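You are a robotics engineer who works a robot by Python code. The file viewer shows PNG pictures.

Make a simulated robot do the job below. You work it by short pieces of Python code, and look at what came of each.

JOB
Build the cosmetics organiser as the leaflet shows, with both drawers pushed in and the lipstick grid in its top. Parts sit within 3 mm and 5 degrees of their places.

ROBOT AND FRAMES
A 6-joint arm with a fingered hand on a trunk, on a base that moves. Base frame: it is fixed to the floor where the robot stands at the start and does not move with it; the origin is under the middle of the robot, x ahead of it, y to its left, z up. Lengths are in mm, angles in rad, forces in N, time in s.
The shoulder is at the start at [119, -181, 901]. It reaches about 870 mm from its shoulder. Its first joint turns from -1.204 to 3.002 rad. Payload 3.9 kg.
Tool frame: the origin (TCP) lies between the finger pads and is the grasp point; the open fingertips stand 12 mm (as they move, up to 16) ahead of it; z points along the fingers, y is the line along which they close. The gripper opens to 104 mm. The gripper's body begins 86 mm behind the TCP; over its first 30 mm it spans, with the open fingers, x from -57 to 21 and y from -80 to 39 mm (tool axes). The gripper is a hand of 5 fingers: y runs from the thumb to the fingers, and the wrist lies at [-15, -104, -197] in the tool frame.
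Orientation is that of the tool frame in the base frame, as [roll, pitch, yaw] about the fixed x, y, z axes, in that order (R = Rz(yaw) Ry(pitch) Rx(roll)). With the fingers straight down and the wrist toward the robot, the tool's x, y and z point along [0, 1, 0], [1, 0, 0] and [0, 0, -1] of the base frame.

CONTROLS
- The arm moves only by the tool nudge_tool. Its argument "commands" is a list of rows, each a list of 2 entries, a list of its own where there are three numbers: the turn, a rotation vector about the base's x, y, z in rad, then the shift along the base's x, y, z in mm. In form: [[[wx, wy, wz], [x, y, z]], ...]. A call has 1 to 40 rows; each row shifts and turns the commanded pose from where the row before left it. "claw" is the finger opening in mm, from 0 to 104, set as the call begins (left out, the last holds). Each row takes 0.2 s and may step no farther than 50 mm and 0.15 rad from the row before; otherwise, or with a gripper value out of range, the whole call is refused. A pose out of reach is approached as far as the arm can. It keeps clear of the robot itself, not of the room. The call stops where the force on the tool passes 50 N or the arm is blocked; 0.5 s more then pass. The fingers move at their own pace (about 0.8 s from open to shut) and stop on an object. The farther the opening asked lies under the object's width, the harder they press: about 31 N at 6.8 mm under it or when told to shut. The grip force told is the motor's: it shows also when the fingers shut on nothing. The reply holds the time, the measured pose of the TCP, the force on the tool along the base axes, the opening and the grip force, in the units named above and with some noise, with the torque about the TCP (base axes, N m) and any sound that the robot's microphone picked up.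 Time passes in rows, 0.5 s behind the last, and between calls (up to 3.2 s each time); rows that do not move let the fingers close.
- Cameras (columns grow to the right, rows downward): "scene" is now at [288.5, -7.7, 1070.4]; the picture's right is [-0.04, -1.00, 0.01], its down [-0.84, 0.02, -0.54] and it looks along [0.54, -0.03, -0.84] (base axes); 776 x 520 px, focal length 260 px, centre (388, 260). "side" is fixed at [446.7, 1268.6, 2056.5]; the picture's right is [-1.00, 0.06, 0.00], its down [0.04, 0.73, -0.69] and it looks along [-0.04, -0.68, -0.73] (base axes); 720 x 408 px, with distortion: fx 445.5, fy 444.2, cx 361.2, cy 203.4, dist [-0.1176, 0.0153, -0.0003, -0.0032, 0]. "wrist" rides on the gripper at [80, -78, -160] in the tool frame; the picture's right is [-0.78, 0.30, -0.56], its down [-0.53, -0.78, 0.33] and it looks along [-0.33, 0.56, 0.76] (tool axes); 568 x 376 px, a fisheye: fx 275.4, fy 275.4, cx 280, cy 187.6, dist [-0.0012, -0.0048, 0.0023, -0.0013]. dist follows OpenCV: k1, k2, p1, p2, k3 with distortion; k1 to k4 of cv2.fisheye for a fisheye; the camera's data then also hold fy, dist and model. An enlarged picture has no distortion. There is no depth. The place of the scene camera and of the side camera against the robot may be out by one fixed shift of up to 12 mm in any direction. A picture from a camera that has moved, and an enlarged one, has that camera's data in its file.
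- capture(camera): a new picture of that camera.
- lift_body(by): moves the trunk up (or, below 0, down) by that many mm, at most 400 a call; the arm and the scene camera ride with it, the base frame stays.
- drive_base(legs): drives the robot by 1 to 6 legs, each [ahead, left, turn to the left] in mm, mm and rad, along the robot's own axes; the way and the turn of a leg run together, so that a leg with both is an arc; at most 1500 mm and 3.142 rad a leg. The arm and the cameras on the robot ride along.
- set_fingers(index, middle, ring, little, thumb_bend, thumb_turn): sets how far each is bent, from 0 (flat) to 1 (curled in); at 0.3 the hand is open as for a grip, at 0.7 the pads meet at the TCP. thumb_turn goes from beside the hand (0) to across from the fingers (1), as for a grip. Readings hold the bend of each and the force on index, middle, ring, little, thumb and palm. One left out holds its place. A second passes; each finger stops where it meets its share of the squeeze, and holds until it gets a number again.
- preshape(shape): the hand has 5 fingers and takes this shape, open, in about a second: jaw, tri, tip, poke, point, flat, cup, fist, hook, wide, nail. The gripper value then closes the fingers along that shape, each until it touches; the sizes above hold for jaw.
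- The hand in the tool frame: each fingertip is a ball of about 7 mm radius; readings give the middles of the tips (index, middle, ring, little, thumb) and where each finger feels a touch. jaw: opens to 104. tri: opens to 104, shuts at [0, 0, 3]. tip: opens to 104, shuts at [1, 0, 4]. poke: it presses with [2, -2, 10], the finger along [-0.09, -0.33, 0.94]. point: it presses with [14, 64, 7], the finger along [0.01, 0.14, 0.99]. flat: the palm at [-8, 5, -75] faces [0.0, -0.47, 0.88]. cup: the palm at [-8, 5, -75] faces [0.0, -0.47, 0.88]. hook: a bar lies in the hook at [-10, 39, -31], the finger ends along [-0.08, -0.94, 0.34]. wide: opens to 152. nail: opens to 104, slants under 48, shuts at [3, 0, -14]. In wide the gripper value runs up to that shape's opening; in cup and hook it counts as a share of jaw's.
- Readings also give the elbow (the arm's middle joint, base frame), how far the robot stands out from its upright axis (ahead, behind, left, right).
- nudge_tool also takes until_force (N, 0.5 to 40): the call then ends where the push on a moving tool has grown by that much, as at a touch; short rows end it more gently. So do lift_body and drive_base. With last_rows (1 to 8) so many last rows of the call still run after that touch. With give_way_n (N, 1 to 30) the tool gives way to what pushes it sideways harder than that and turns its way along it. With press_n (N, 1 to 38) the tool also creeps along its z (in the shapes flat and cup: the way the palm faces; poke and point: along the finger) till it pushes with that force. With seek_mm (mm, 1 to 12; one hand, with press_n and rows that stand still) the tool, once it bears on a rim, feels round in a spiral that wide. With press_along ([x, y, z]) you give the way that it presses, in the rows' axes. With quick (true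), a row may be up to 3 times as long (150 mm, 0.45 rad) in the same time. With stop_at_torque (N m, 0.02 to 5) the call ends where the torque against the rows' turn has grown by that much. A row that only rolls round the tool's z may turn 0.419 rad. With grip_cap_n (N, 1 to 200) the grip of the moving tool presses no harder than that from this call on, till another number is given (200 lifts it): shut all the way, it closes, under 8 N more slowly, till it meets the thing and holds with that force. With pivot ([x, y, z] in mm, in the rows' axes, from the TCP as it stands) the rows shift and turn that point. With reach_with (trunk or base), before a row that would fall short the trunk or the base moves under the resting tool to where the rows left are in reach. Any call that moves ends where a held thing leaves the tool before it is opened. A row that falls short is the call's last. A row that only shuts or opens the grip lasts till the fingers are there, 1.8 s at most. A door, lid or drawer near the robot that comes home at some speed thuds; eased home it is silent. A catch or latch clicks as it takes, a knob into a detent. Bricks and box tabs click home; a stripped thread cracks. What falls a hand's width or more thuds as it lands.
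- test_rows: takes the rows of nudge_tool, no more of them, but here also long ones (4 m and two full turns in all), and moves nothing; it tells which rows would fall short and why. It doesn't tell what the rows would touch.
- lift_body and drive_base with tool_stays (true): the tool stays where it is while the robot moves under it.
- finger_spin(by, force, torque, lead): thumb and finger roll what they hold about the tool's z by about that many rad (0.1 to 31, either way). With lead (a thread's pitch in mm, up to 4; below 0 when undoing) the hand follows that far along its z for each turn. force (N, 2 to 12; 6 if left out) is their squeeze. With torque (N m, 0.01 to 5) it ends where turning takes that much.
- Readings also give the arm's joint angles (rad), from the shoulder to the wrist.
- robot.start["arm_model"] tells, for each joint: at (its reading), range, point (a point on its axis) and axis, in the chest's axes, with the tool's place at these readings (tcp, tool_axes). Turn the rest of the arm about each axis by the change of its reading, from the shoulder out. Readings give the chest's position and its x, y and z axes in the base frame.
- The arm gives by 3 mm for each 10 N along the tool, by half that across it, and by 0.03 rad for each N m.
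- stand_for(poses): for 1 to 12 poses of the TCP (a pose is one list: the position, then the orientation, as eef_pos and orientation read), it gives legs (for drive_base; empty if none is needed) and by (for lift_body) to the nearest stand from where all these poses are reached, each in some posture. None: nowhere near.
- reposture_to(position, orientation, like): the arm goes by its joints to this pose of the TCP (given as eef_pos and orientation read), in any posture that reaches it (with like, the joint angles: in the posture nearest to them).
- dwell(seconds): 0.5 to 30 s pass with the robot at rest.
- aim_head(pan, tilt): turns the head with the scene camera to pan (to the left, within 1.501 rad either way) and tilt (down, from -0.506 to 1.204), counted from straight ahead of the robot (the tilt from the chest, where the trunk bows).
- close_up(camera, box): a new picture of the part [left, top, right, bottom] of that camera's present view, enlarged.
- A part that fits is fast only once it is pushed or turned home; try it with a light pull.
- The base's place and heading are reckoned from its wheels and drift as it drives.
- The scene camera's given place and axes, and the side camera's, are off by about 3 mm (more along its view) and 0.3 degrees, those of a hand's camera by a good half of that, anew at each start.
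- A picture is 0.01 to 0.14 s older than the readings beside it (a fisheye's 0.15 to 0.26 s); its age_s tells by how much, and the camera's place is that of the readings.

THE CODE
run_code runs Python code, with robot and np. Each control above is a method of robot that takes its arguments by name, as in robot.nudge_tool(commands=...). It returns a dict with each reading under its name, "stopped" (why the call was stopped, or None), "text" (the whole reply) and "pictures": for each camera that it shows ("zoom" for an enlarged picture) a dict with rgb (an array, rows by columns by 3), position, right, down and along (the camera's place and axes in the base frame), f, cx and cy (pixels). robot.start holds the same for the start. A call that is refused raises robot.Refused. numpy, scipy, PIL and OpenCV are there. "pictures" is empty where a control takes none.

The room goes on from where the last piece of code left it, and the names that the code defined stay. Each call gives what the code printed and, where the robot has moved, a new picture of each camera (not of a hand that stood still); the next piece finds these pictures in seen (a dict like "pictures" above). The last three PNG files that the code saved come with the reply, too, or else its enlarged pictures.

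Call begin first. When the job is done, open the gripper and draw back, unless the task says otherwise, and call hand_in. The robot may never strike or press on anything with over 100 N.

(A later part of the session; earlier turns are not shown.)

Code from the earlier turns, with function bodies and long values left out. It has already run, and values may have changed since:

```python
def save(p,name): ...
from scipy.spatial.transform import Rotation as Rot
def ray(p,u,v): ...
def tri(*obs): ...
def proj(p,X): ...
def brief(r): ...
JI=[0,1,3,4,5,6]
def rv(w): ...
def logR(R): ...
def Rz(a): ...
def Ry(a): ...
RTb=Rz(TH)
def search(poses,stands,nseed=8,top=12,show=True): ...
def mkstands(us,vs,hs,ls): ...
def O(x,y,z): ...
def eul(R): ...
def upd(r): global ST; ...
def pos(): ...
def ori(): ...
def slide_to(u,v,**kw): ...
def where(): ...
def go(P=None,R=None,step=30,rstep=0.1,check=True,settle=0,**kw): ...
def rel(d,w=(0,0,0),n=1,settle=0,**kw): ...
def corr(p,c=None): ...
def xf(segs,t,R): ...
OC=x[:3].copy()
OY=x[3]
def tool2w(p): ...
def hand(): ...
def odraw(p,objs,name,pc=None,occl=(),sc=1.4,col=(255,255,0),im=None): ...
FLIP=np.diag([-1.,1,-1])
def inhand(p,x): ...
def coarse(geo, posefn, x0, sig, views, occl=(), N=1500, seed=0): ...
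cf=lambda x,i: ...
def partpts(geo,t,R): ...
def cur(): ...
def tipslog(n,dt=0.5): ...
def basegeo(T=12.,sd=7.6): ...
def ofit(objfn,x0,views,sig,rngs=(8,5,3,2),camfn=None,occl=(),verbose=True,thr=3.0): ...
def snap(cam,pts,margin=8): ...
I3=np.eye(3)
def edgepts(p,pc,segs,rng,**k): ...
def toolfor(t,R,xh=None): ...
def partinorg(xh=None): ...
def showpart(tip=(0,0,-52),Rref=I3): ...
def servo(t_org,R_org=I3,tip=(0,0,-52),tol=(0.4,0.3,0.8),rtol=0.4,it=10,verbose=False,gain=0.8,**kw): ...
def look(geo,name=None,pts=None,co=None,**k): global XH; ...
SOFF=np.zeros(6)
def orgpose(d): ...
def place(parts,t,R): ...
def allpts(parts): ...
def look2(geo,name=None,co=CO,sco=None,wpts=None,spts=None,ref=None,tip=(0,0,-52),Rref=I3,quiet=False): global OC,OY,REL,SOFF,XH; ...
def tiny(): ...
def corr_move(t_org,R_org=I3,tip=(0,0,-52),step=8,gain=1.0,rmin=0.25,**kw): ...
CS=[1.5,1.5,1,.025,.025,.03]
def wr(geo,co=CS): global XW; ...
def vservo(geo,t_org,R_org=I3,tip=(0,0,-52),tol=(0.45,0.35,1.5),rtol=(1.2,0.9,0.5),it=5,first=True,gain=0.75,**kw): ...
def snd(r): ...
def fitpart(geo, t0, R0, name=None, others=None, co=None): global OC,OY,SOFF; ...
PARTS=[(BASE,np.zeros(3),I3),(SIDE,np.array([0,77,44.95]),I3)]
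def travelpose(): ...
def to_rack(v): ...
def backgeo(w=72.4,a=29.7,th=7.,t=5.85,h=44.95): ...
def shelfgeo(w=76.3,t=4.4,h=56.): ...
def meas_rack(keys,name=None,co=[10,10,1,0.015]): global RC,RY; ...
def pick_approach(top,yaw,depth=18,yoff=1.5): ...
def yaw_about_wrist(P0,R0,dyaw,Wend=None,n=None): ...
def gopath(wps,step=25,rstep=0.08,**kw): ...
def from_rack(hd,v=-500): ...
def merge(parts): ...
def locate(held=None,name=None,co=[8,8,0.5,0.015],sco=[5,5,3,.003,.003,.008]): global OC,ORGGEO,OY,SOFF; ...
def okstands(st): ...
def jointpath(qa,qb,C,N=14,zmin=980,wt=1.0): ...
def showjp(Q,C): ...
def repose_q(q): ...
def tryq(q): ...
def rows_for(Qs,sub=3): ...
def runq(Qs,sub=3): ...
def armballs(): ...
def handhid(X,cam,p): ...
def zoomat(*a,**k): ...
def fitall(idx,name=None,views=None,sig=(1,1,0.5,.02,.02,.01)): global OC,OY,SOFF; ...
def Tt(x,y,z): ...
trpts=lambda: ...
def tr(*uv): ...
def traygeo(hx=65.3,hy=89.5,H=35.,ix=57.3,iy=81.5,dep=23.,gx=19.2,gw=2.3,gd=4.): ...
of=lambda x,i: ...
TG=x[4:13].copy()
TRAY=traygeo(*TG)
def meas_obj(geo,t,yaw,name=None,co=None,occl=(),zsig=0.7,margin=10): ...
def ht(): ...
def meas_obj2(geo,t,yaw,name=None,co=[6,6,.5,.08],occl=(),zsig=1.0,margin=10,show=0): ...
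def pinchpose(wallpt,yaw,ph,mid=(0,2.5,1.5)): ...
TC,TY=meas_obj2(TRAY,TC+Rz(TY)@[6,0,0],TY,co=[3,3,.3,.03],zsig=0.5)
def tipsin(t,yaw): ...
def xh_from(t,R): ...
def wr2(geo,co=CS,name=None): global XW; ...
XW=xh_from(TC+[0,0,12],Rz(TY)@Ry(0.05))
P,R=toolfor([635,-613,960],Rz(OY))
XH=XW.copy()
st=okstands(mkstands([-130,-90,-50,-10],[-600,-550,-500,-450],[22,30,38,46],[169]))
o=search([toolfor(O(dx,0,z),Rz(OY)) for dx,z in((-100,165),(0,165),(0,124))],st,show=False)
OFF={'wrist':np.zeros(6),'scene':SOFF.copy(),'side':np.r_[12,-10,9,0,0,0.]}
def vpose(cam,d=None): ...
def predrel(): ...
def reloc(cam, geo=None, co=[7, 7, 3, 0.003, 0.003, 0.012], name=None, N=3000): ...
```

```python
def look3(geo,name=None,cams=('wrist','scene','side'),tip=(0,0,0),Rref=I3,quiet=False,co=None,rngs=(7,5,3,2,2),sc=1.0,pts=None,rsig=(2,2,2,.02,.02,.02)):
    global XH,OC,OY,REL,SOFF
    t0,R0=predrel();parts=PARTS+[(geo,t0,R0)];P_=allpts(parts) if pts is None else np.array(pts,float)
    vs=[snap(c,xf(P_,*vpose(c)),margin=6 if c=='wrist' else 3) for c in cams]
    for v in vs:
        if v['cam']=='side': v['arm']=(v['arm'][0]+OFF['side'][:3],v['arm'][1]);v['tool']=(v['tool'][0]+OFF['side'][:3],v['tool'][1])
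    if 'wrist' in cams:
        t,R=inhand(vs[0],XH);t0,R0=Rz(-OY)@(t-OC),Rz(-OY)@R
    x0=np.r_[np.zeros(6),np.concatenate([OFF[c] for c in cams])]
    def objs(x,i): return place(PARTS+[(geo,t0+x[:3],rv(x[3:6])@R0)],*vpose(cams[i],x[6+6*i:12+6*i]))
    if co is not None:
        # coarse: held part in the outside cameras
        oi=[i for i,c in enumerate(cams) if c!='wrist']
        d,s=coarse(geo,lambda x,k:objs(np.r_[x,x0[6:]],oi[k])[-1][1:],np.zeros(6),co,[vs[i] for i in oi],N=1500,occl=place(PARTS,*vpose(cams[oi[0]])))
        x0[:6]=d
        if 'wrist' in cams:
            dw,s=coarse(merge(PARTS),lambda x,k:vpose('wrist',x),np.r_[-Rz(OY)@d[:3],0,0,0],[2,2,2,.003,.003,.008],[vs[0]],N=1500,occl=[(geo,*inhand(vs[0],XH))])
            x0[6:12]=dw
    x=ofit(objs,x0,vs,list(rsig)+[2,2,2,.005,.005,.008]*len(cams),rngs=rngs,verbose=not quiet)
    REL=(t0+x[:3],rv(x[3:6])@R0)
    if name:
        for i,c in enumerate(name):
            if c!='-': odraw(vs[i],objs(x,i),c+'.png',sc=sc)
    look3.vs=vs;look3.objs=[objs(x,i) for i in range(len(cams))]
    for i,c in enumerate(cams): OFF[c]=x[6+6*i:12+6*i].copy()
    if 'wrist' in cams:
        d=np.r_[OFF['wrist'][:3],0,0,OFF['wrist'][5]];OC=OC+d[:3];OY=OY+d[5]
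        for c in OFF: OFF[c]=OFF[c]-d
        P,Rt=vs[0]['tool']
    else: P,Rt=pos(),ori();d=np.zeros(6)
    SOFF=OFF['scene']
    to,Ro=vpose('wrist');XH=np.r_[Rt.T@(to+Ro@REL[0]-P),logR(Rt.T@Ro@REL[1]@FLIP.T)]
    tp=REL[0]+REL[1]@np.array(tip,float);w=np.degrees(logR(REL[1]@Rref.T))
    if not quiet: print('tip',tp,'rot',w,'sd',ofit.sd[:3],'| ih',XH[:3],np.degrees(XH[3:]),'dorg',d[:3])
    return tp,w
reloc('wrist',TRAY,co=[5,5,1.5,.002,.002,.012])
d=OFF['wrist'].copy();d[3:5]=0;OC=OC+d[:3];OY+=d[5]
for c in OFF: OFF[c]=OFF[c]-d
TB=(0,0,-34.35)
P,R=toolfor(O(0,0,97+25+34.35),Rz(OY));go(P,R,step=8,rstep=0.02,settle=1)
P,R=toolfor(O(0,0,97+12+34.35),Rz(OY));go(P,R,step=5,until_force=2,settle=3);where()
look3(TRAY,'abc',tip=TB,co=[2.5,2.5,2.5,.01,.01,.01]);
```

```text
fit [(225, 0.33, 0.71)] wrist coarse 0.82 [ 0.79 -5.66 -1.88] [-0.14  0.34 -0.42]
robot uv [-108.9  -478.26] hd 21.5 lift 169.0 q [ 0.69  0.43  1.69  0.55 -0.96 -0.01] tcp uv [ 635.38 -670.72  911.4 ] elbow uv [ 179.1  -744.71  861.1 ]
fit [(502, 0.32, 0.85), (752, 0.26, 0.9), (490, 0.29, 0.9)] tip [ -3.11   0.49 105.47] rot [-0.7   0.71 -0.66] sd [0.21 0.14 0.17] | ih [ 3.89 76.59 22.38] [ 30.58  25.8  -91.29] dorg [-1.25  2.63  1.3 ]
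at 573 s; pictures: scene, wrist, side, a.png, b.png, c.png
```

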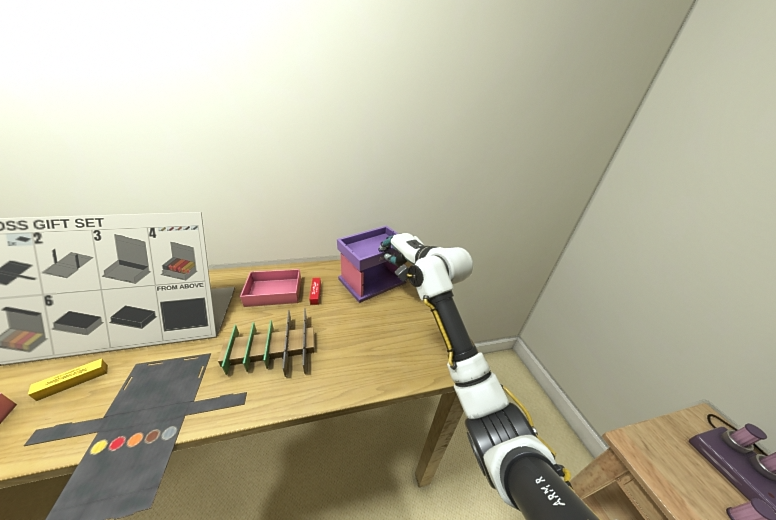

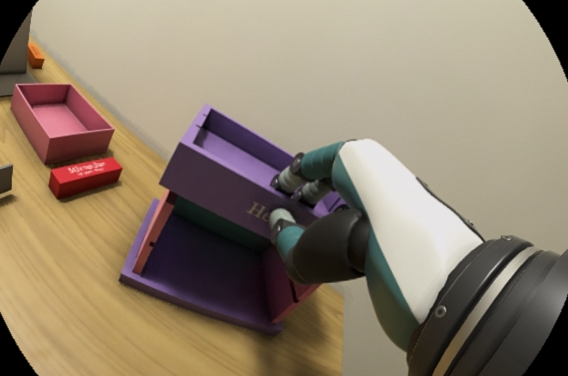

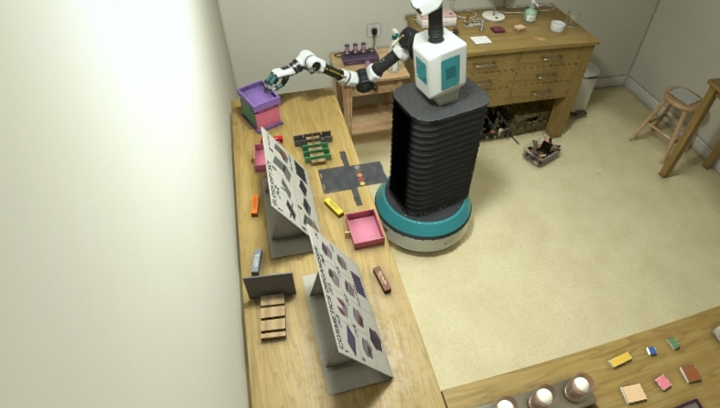

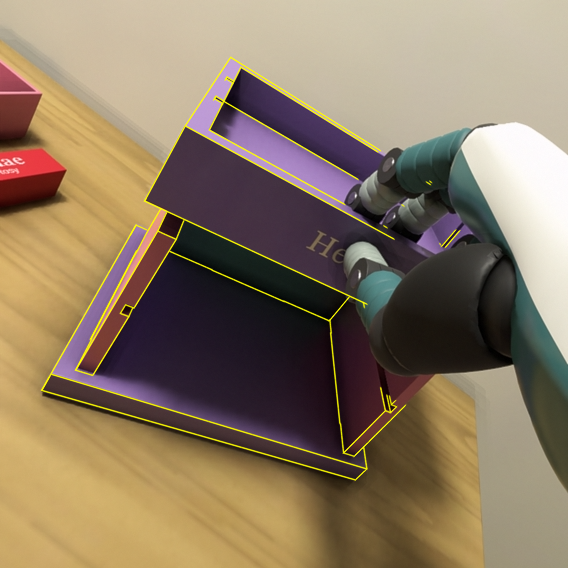

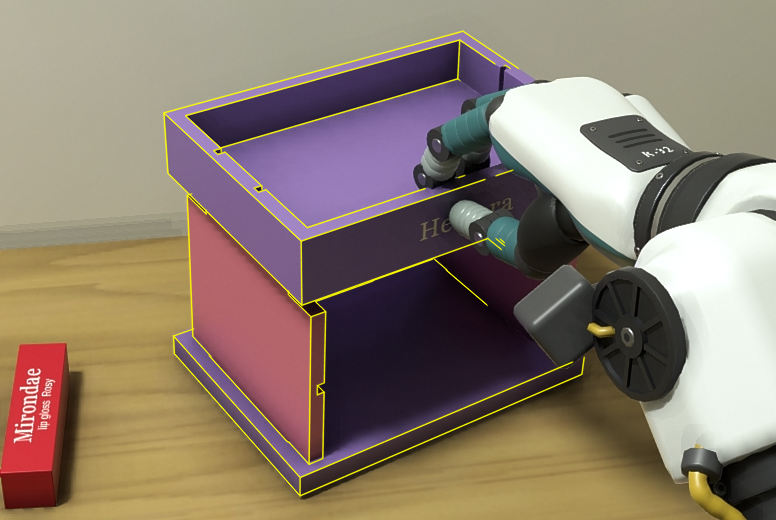

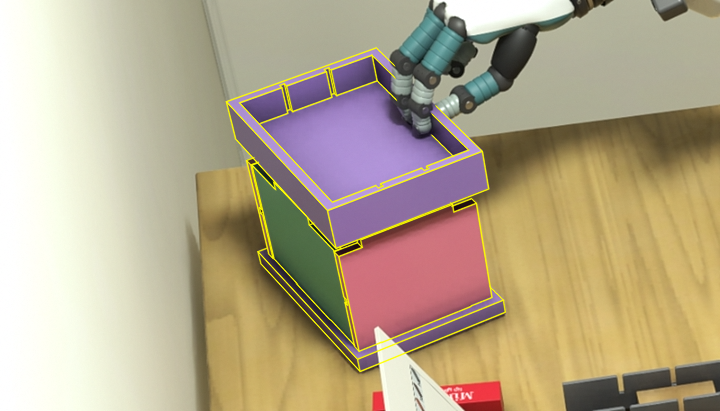

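```python
def vservo3(geo,t_org,R_org=I3,tip=(0,0,0),tol=(0.35,0.35,1.5),rtol=(0.5,0.5,0.25),it=6,first=True,gain=0.75,**kw):
    for k in range(it+1):
        if k or first: tp,w=look3(geo,quiet=True,tip=tip,Rref=R_org,**kw)
        else: tp,w=REL[0]+REL[1]@np.array(tip),np.degrees(logR(REL[1]@R_org.T))
        e=tp-np.array(t_org);print('  err',e,w,[q[2] if q else 0 for q in ofit.q])
        rok=(np.abs(w)<rtol).all()
        if (np.abs(e)<tol).all() and rok: return True
        if k==it: return False
        corr_move(t_org,R_org,tip,rmin=99 if rok else 0,gain=gain if (np.linalg.norm(e)<2.5) else 1,step=4);upd(robot.dwell(seconds=0.5))
corr_move([0.2,-0.15,103],I3,TB,step=3);upd(robot.dwell(seconds=0.5))
ok=vservo3(TRAY,[0.2,-0.15,100.5],I3,TB,it=8);print(ok);tiny()
```

```text
err [ 0.34 -0.21  2.87] [-0.11 -0.1   0.28] [0.83, 0.9, 0.91]
  err [-0.36  0.01 -0.05] [ 0.06 -0.15 -0.2 ] [0.84, 0.9, 0.91]
  err [-0.32  0.59 -0.37] [ 0.04 -0.16 -0.23] [0.81, 0.9, 0.92]
  err [ 0.22 -0.38  0.39] [-0.   -0.15 -0.22] [0.84, 0.9, 0.93]
  err [ 0.26 -0.39  0.18] [ 0.01 -0.12 -0.23] [0.8, 0.9, 0.93]
  err [ 0.31 -0.36  0.16] [ 0.02 -0.12 -0.22] [0.81, 0.9, 0.93]
  err [ 0.66  0.09 -0.36] [ 0.03 -0.12 -0.22] [0.78, 0.9, 0.94]
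  err [-0.58 -0.07  0.68] [-0.04 -0.11 -0.23] [0.82, 0.9, 0.91]
  err [-0.43  0.42 -0.16] [-0.13 -0.01 -0.26] [0.78, 0.9, 0.92]
False
at 583 s; pictures: scene, wrist, side, t.png
```

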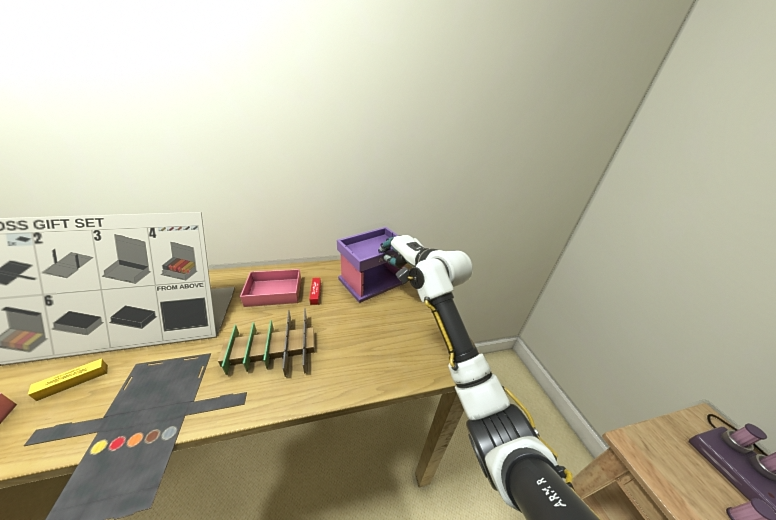

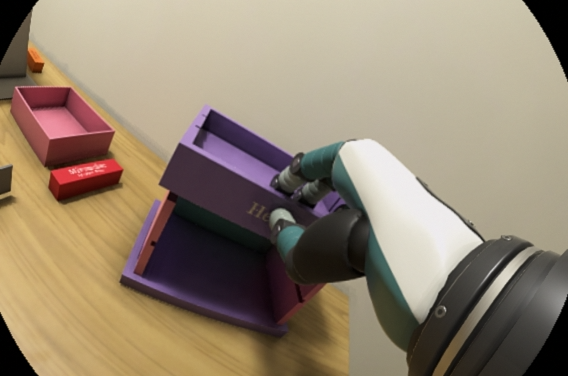

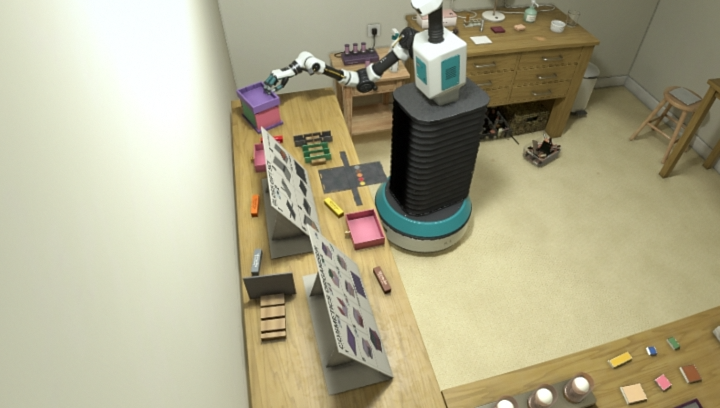

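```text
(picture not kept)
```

```python
rel(Rz(OY)@np.array([0.3,-0.3,-1]),settle=1)
r=rel([0,0,-6],n=6,until_force=2,settle=2);print(r['stopped'],r.get('mean force'),r['force']);snd(r)
look3(TRAY,tip=TB);save(look3.vs[2],'a.png')
```

```text
None [0.22, 0.31, -4.14] [0.0, -0.4, -3.9]
fit [(489, 0.27, 0.83), (755, 0.24, 0.9), (495, 0.27, 0.9)] tip [-0.03  0.18 92.96] rot [-0.3   0.   -0.11] sd [0.23 0.15 0.17] | ih [ 3.94 76.43 22.78] [ 31.13  25.73 -91.46] dorg [-0.53  0.26  1.23]
at 585 s; pictures: scene, wrist, side, a.png
```

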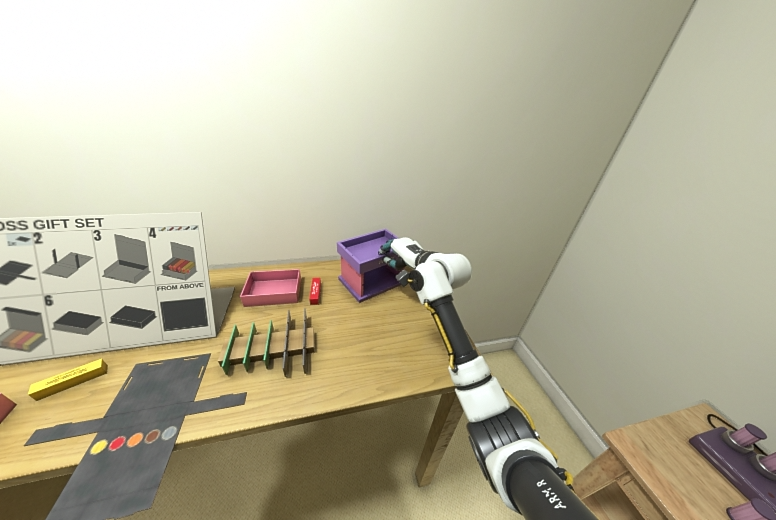

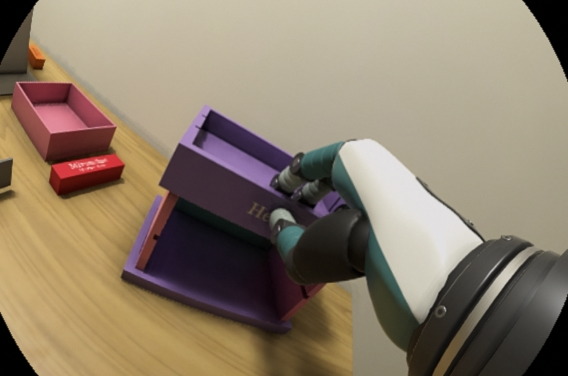

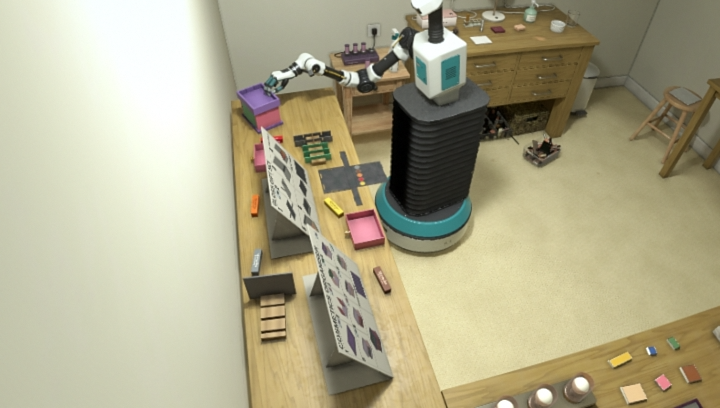

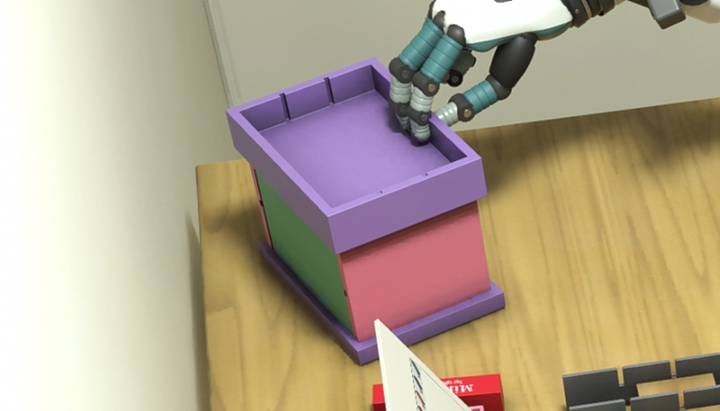

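```python
for k in range(5):
    r=rel([0,0,-1.2],n=1,settle=3);print(r['stopped'],r.get('mean force'),Rz(-OY)@r['moment']);snd(r)
    if r['mean force'][2]>-0.5: break
look3(TRAY,tip=TB);save(look3.vs[1],'a.png')
```

```text
None [-0.3, 0.38, -4.07] [ 0.    0.31 -0.01]
None [0.16, 0.19, -4.17] [0.01 0.29 0.04]
None [-0.15, -0.16, -3.31] [0.01 0.26 0.04]
None [-0.6, 0.42, -1.57] [-0.02  0.25  0.06]
None [0.63, 0.04, -0.11] [0.01 0.22 0.  ]
fit [(491, 0.26, 0.82), (749, 0.2, 0.91), (492, 0.25, 0.92)] tip [-0.17 -0.01 90.43] rot [-0.07 -0.4   0.13] sd [0.21 0.15 0.17] | ih [ 4.17 76.7  22.5 ] [ 30.79  25.84 -91.61] dorg [-1.16  0.66 -0.26]
at 590 s; pictures: scene, wrist, side, a.png
```

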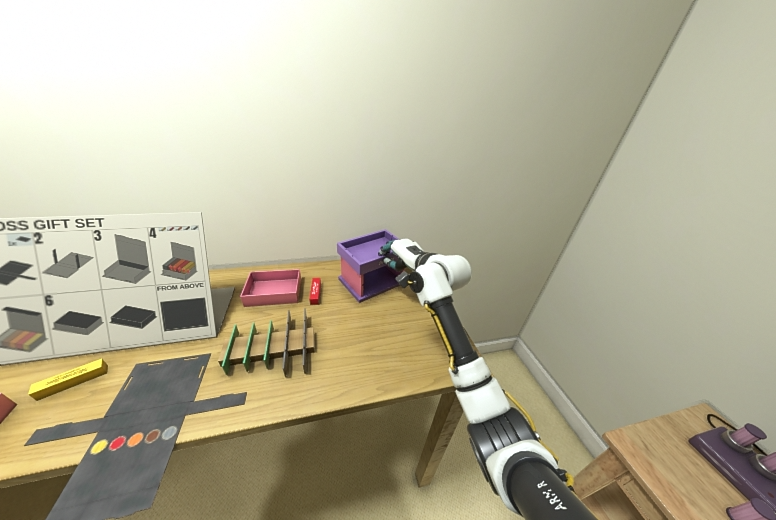

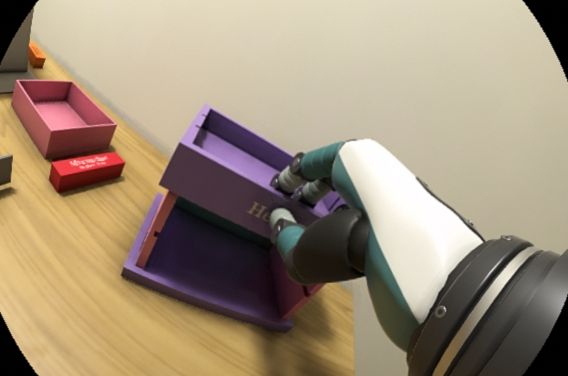

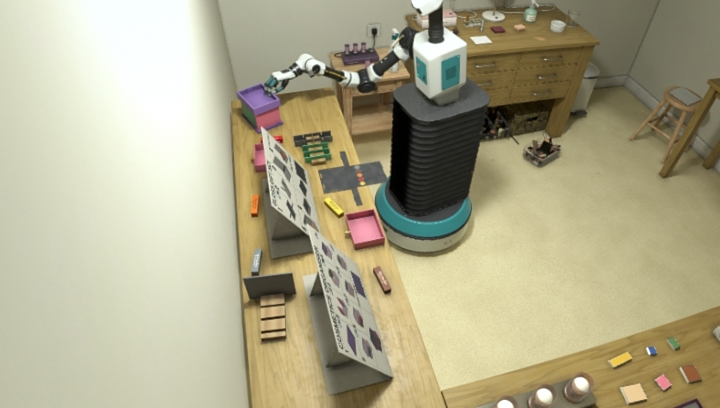

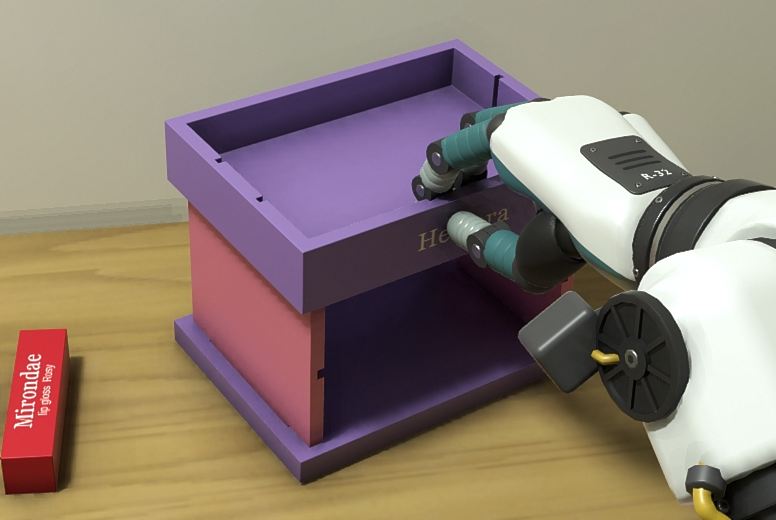

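```python
import inspect
print(where())
print(pos(), eul(ori()))
```

```text
robot uv [-108.92 -478.35] hd 21.5 lift 169.0 q [ 0.66  0.43  1.66  0.58 -0.89 -0.03] tcp uv [ 638.18 -671.01  894.7 ] elbow uv [ 174.16 -748.01  855.3 ]
None
[ 745.  -550.   894.7] [2.52, -0.08099999999999996, 2.07]
at 590 s; pictures: none, as the robot has not moved
```

```python
ht()
upd(robot.set_fingers(index=0.68,middle=0.68,thumb_bend=0.78,thumb_turn=1.0));ht()
upd(robot.set_fingers(index=0.55,middle=0.55,thumb_bend=0.68,thumb_turn=1.0));ht()
print([Rz(-OY)@(tool2w(np.array(t))-OC) if False else None for t in []])
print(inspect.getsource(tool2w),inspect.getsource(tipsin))
```

```text
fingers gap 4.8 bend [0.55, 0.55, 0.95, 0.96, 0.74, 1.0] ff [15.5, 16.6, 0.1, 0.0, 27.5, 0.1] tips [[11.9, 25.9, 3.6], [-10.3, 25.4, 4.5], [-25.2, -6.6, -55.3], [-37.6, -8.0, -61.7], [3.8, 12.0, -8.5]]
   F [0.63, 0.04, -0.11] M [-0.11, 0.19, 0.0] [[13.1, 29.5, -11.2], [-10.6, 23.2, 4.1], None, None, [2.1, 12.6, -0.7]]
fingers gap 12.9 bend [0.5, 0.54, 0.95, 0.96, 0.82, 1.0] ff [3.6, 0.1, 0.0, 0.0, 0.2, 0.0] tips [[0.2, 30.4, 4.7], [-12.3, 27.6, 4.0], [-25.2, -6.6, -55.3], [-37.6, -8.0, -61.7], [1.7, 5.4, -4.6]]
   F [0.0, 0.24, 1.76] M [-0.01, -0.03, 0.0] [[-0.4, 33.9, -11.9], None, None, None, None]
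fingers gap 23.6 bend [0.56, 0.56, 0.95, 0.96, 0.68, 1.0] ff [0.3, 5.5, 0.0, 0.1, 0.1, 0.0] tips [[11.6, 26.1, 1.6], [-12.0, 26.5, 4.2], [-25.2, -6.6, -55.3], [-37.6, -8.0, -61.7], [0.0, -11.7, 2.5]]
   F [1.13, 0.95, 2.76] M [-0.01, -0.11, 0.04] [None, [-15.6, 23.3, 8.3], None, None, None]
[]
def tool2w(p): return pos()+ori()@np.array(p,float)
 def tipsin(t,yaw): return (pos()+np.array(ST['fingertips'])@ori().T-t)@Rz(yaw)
at 592 s; pictures: scene, wrist, side
```

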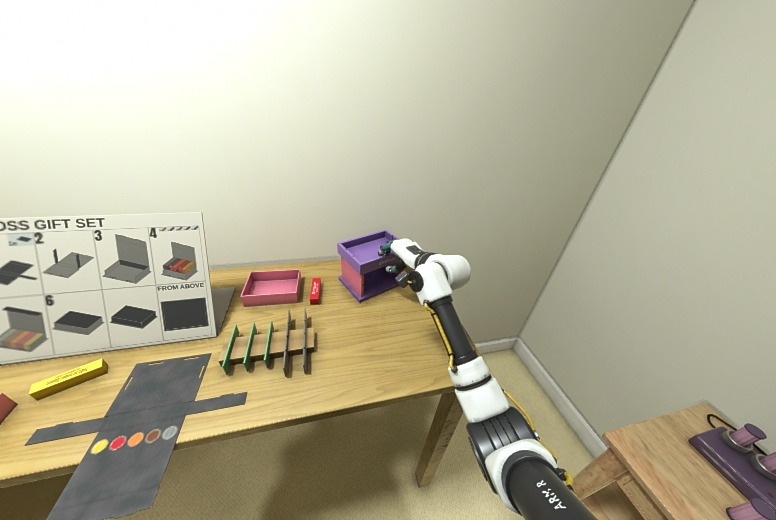

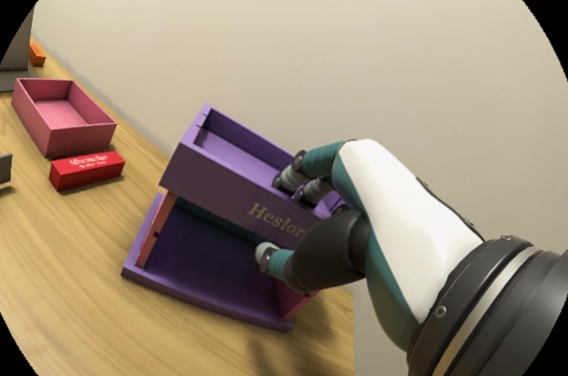

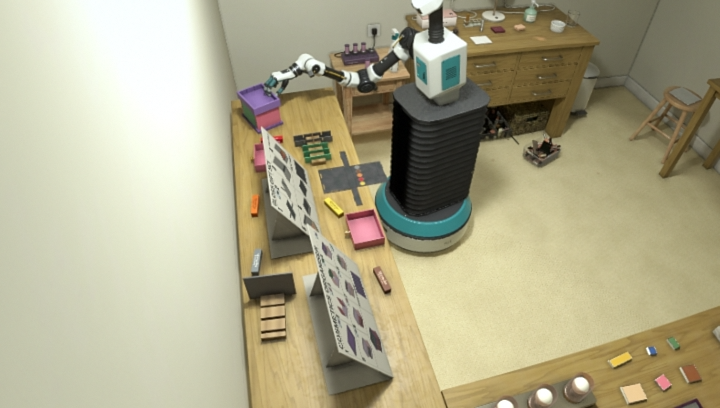

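```python
print(tipsin(OC,OY))
print(Rz(-OY)@(tool2w([-15.6,23.3,8.3])-OC))
print(TG)
rel([0,0,4],n=2,settle=2,until_force=4);brief(ST);ht()
print(tipsin(OC,OY))
```

```text
[[ -49.43   10.78  113.35]
 [ -48.97  -12.66  109.61]
 [-111.27  -24.5   137.69]
 [-116.86  -36.9   141.1 ]
 [ -80.2     2.8    89.82]]
[-49.38 -15.82 104.14]
[65.44 89.42 34.35 57.72 81.77 23.59 19.38  2.01  3.9 ]
stop: None | pos [ 745.  -550.2  896.1] ori [2.526, -0.081, 2.072] F [0.7, -0.1, 0.1] M [-0.01, 0.01, 0.01] gap 23.8 gf 0.3
fingers gap 23.8 bend [0.56, 0.55, 0.95, 0.96, 0.68, 1.0] ff [0.3, 0.3, 0.0, 0.1, 0.0, 0.0] tips [[11.6, 26.1, 1.6], [-11.9, 26.2, 3.3], [-25.2, -6.6, -55.3], [-37.6, -8.0, -61.7], [0.0, -11.7, 2.5]]
   F [0.91, 0.94, -0.58] M [-0.01, 0.01, 0.01] None
[[ -51.93   10.2   115.18]
 [ -52.28  -13.14  111.95]
 [-113.73  -25.03  139.69]
 [-119.33  -37.43  143.08]
 [ -82.8     2.32   91.75]]
at 594 s; pictures: scene, wrist, side
```

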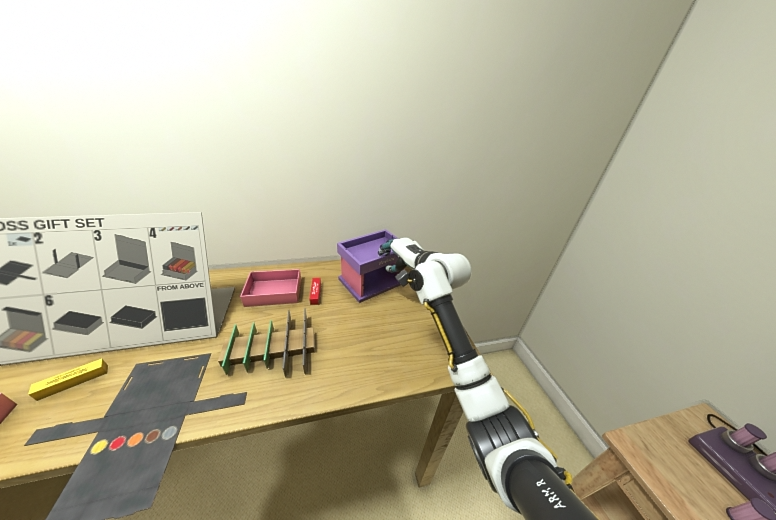

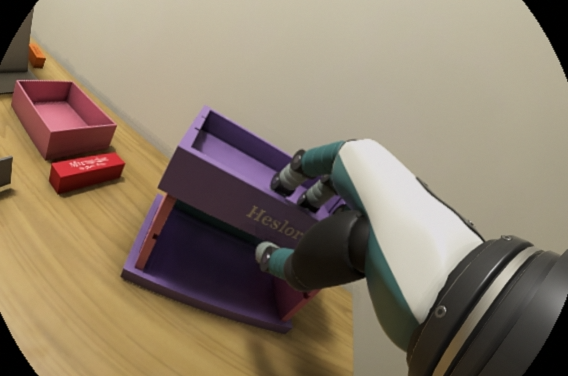

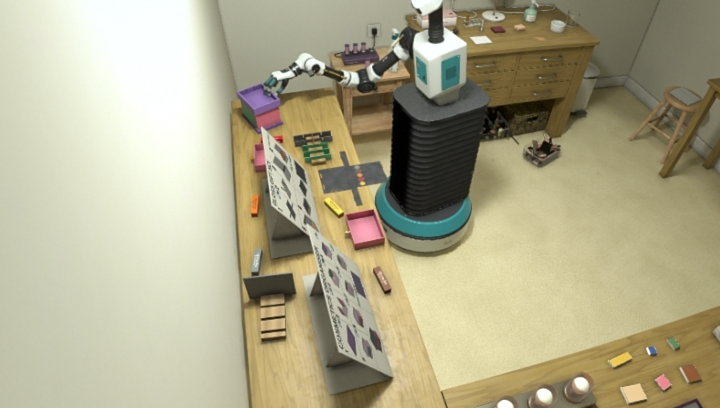

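```python
rel(Rz(OY)@np.array([3,0,4.]),n=2,until_force=3);ht()
rel([0,0,50],n=10,until_force=3);brief(ST);ht()
if not ST['stopped']:
    rel(Rz(OY)@np.array([-70,0,20.]),n=4,settle=2);brief(ST)
    PARTS.append((TRAY,np.array([0,0,124.25]),I3))
    x=fitall([1,2,3,4],name='ab')
```

```text
fingers gap 23.8 bend [0.56, 0.55, 0.95, 0.96, 0.68, 1.0] ff [0.0, 0.0, 0.0, 0.0, 0.0, 0.0] tips [[11.6, 26.1, 1.6], [-11.2, 26.9, 3.4], [-25.2, -6.6, -55.3], [-37.6, -8.0, -61.7], [0.0, -11.7, 2.5]]
   F [0.3, 1.1, -0.5] M [-0.01, -0.03, 0.03] None
stop: None | pos [ 747.7 -548.7  950.7] ori [2.524, -0.079, 2.07] F [-0.3, -0.4, -0.5] M [0.02, 0.01, -0.01] gap 23.8 gf 0.1
fingers gap 23.8 bend [0.56, 0.55, 0.95, 0.96, 0.68, 1.0] ff [0.1, 0.0, 0.0, 0.0, 0.0, 0.0] tips [[11.6, 26.1, 1.6], [-11.2, 26.9, 3.4], [-25.2, -6.6, -55.3], [-37.6, -8.0, -61.7], [0.0, -11.7, 2.5]]
   F [-0.3, -0.4, -0.5] M [0.02, 0.01, -0.01] None
stop: None | pos [ 689.  -586.8  969.6] ori [2.524, -0.079, 2.07] F [0.3, 0.7, -0.1] M [0.0, -0.01, -0.02] gap 23.2 gf 0.0
fit [(672, 0.16, 0.9), (946, 0.17, 0.93)] 
part 1 dev [ 0.11 -0.41 -0.01] [-0.08 -0.1  -0.06]
part 2 dev [ 0.21 -0.38  0.19] [-0.11 -0.16  0.1 ]
part 3 dev [0. 0. 0.] [0. 0. 0.]
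part 4 dev [-0.37 -0.61  0.07] [-0.03 -0.16  0.06]
dorg [ 0.08 -1.76  0.92] -0.19
at 598 s; pictures: scene, wrist, side, a.png, b.png
```

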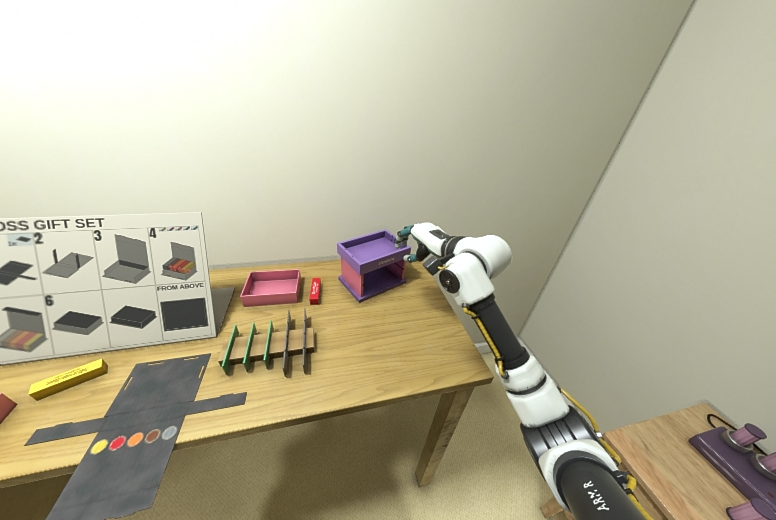

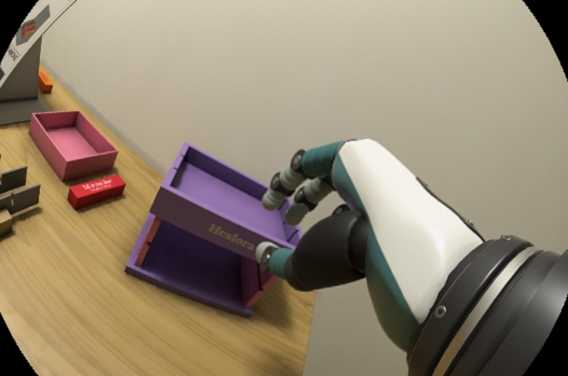

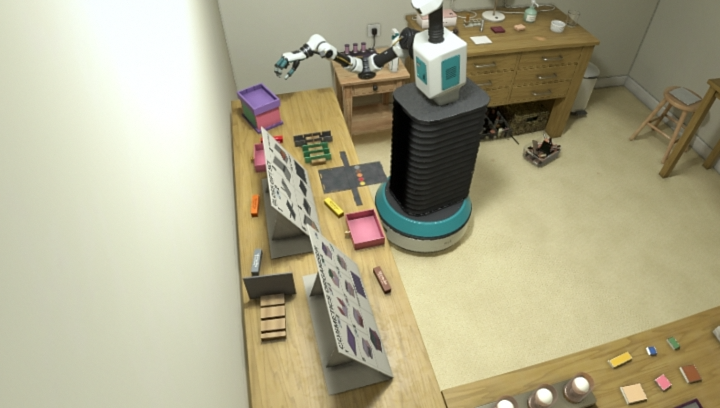

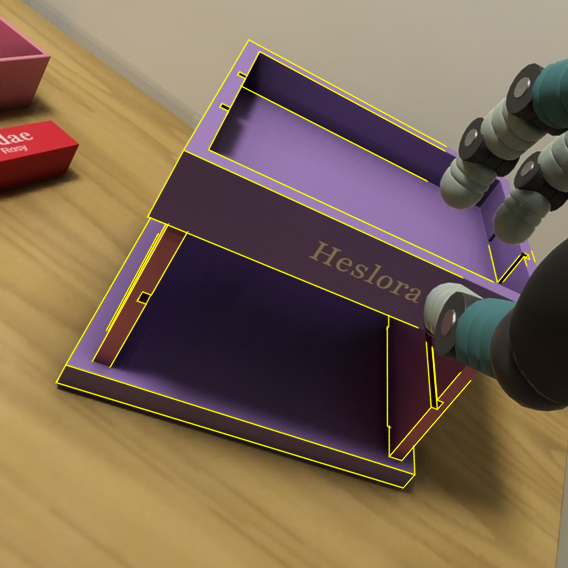

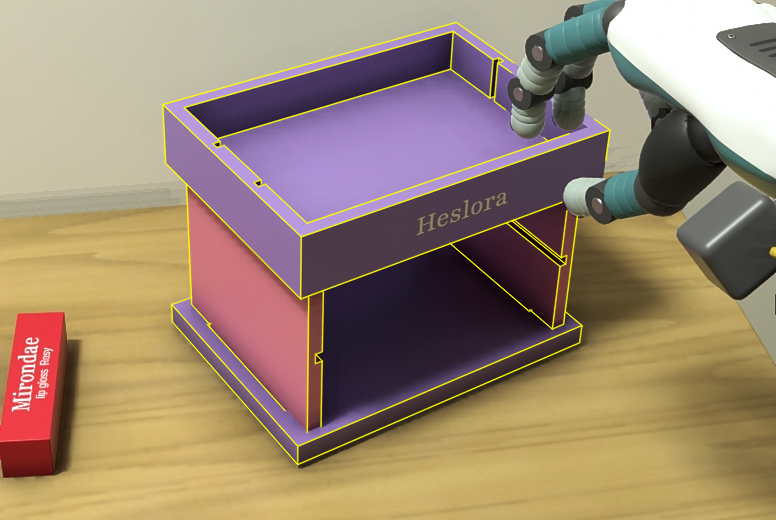

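```python
FK={}
for b in [0.5,0.6,0.66,0.7,0.73,0.76,0.79,0.82,0.86]:
    upd(robot.set_fingers(index=b,middle=b,thumb_bend=0.35,thumb_turn=1.0));FK[b]=np.array(ST['fingertips'][:2]);print('f',b,ST['bend'][:2],ST['fingertips'][:2])
upd(robot.set_fingers(index=0.3,middle=0.3,thumb_turn=1.0))
TK={}
for b in [0.5,0.6,0.66,0.7,0.74,0.78,0.82,0.86]:
    upd(robot.set_fingers(thumb_bend=b,thumb_turn=1.0));TK[b]=np.array(ST['fingertips'][4]);print('t',b,ST['bend'][4],ST['fingertips'][4])
upd(robot.set_fingers(index=0.73,middle=0.73,thumb_bend=0.55,thumb_turn=1.0));hand()
z=zoomat('wrist',[tool2w(p) for p in [(0,60,-90),(0,-70,-90),(0,0,15),(0,50,0),(0,-50,0)]],name='a.png')
z=zoomat('scene',[tool2w(p) for p in [(0,60,-120),(0,-90,-120),(0,0,15),(0,50,0),(0,-50,0)]],name='b.png')
```

```text
f 0.5 [0.5, 0.5] [[6.4, 33.0, 4.3], [-10.9, 32.5, 3.9]]
f 0.6 [0.6, 0.6] [[5.6, 20.3, 4.7], [-11.0, 20.4, 4.1]]
f 0.66 [0.66, 0.66] [[5.9, 11.8, 4.5], [-11.6, 12.4, 3.4]]
f 0.7 [0.7, 0.7] [[6.0, 7.3, 3.7], [-11.1, 7.1, 3.5]]
f 0.73 [0.73, 0.73] [[6.2, 0.3, 0.0], [-10.7, 1.3, -1.2]]
f 0.76 [0.76, 0.76] [[5.4, -6.3, -4.8], [-10.2, -3.5, -7.0]]
f 0.79 [0.79, 0.79] [[4.6, -11.5, -12.2], [-10.0, -8.1, -14.0]]
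f 0.82 [0.82, 0.82] [[4.4, -14.2, -18.5], [-10.1, -10.9, -20.5]]
f 0.86 [0.86, 0.86] [[3.3, -16.6, -29.4], [-8.7, -13.0, -30.2]]
t 0.5 0.48 [0.0, -33.6, 2.2]
t 0.6 0.49 [-0.7, -21.2, 3.6]
t 0.66 0.67 [-0.4, -13.0, 3.4]
t 0.7 0.71 [-0.3, -8.1, 2.7]
t 0.74 0.75 [1.3, -0.9, 0.3]
t 0.78 0.81 [2.7, 7.2, -3.6]
t 0.82 0.83 [5.1, 15.0, -8.0]
t 0.86 0.86 [5.9, 20.1, -13.1]
fingers gap 15.6 bend [0.72, 0.7, 0.95, 0.96, 0.56, 1.0] ff [0.1, 0.0, 0.1, 0.0, 0.0, 0.0] tips [[6.0, 2.8, 2.5], [-10.7, 8.7, 1.0], [-25.2, -6.6, -55.3], [-37.6, -8.0, -61.7], [0.2, -27.1, 3.4]]
at 617 s; pictures: scene, wrist, side, a.png, b.png
```

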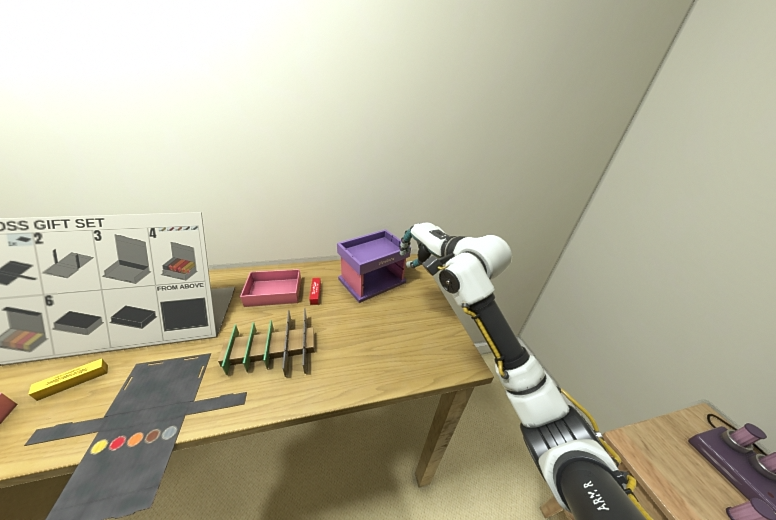

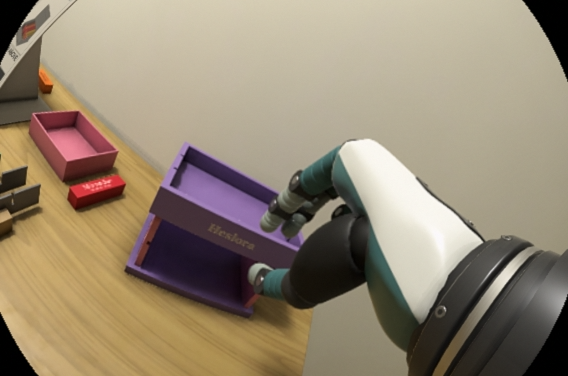

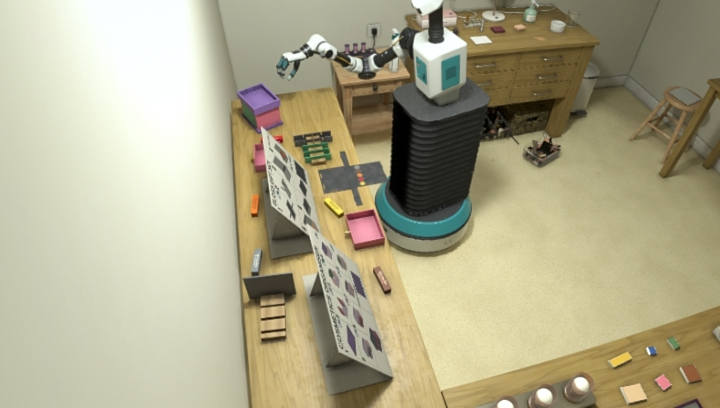

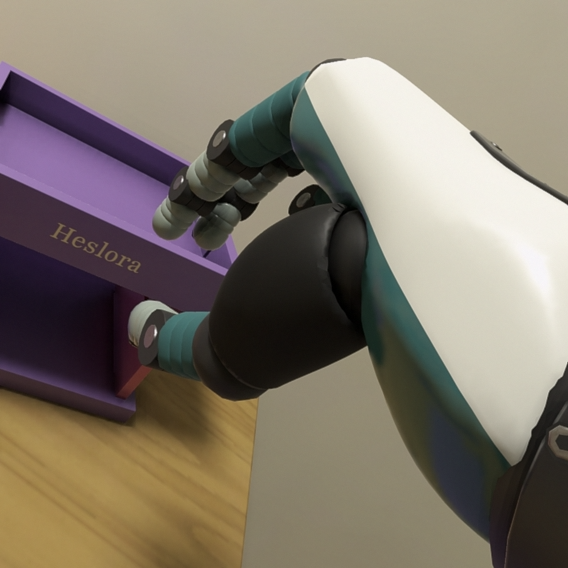

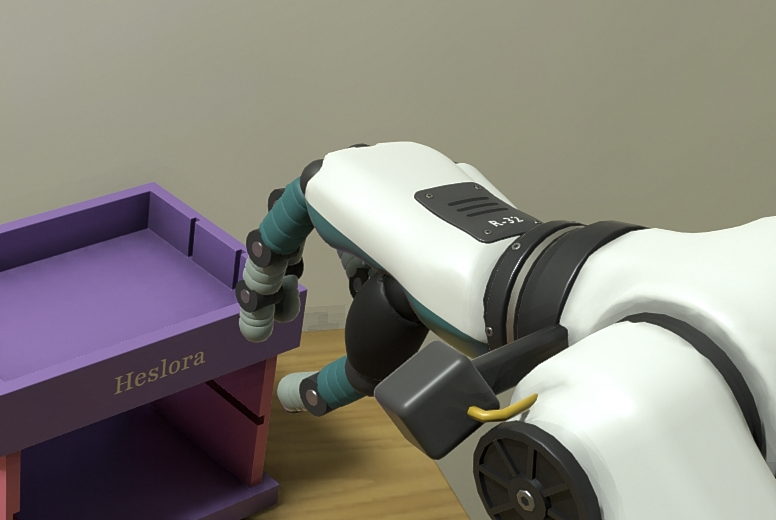

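```python
za=zoomat('wrist',[tool2w(p) for p in [(0,60,-90),(0,-70,-90),(0,0,15),(0,50,0),(0,-50,0)]],name='a.png')
zb=zoomat('scene',[tool2w(p) for p in [(0,60,-120),(0,-90,-120),(0,0,15),(0,50,0),(0,-50,0)]],name='b.png')
ca=corr(za);cb=corr(zb);cb['position']=cb['position']-SOFF[:3]
def t_(X): return ori().T@(X-pos())
for n,a,b in [('PIP',(220,138),(256,249)),('DIP',(178,183),(243,294)),('thumbIP',(152,337),(310,395)),('tip',(170,222),(256,325))]:
    X,e=tri((ca,*a),(cb,*b));print(n,t_(X),e)
    o,d=ray(ca,*a);o=t_(o);d=ori().T@d;print('   on x=14',o+d*(14-o[0])/d[0])
print(proj(ca,[tool2w(t) for t in ST['fingertips']]),proj(cb,[tool2w(t) for t in ST['fingertips']]))
```

```text
PIP [ 22.45  18.97 -42.65] [1.2, 1.2]
   on x=14 [ 14.    31.96 -28.04]
DIP [ 21.03   9.78 -21.27] [1.4, 1.4]
   on x=14 [14.   19.67 -7.67]
thumbIP [  8.26 -37.14 -17.17] [0.6, 0.6]
   on x=14 [ 14.   -39.68 -28.79]
tip [ 16.43  -1.71 -15.39] [2.0, 2.0]
   on x=14 [ 14.     1.39 -13.19]
[[166.1  238.96]
 [207.53 245.54]
 [341.25 277.51]
 [386.5  297.9 ]
 [150.   323.44]] [[253.85 324.7 ]
 [281.81 303.91]
 [393.25 270.37]
 [426.84 261.28]
 [291.2  387.01]]
at 617 s; pictures: a.png, b.png
```

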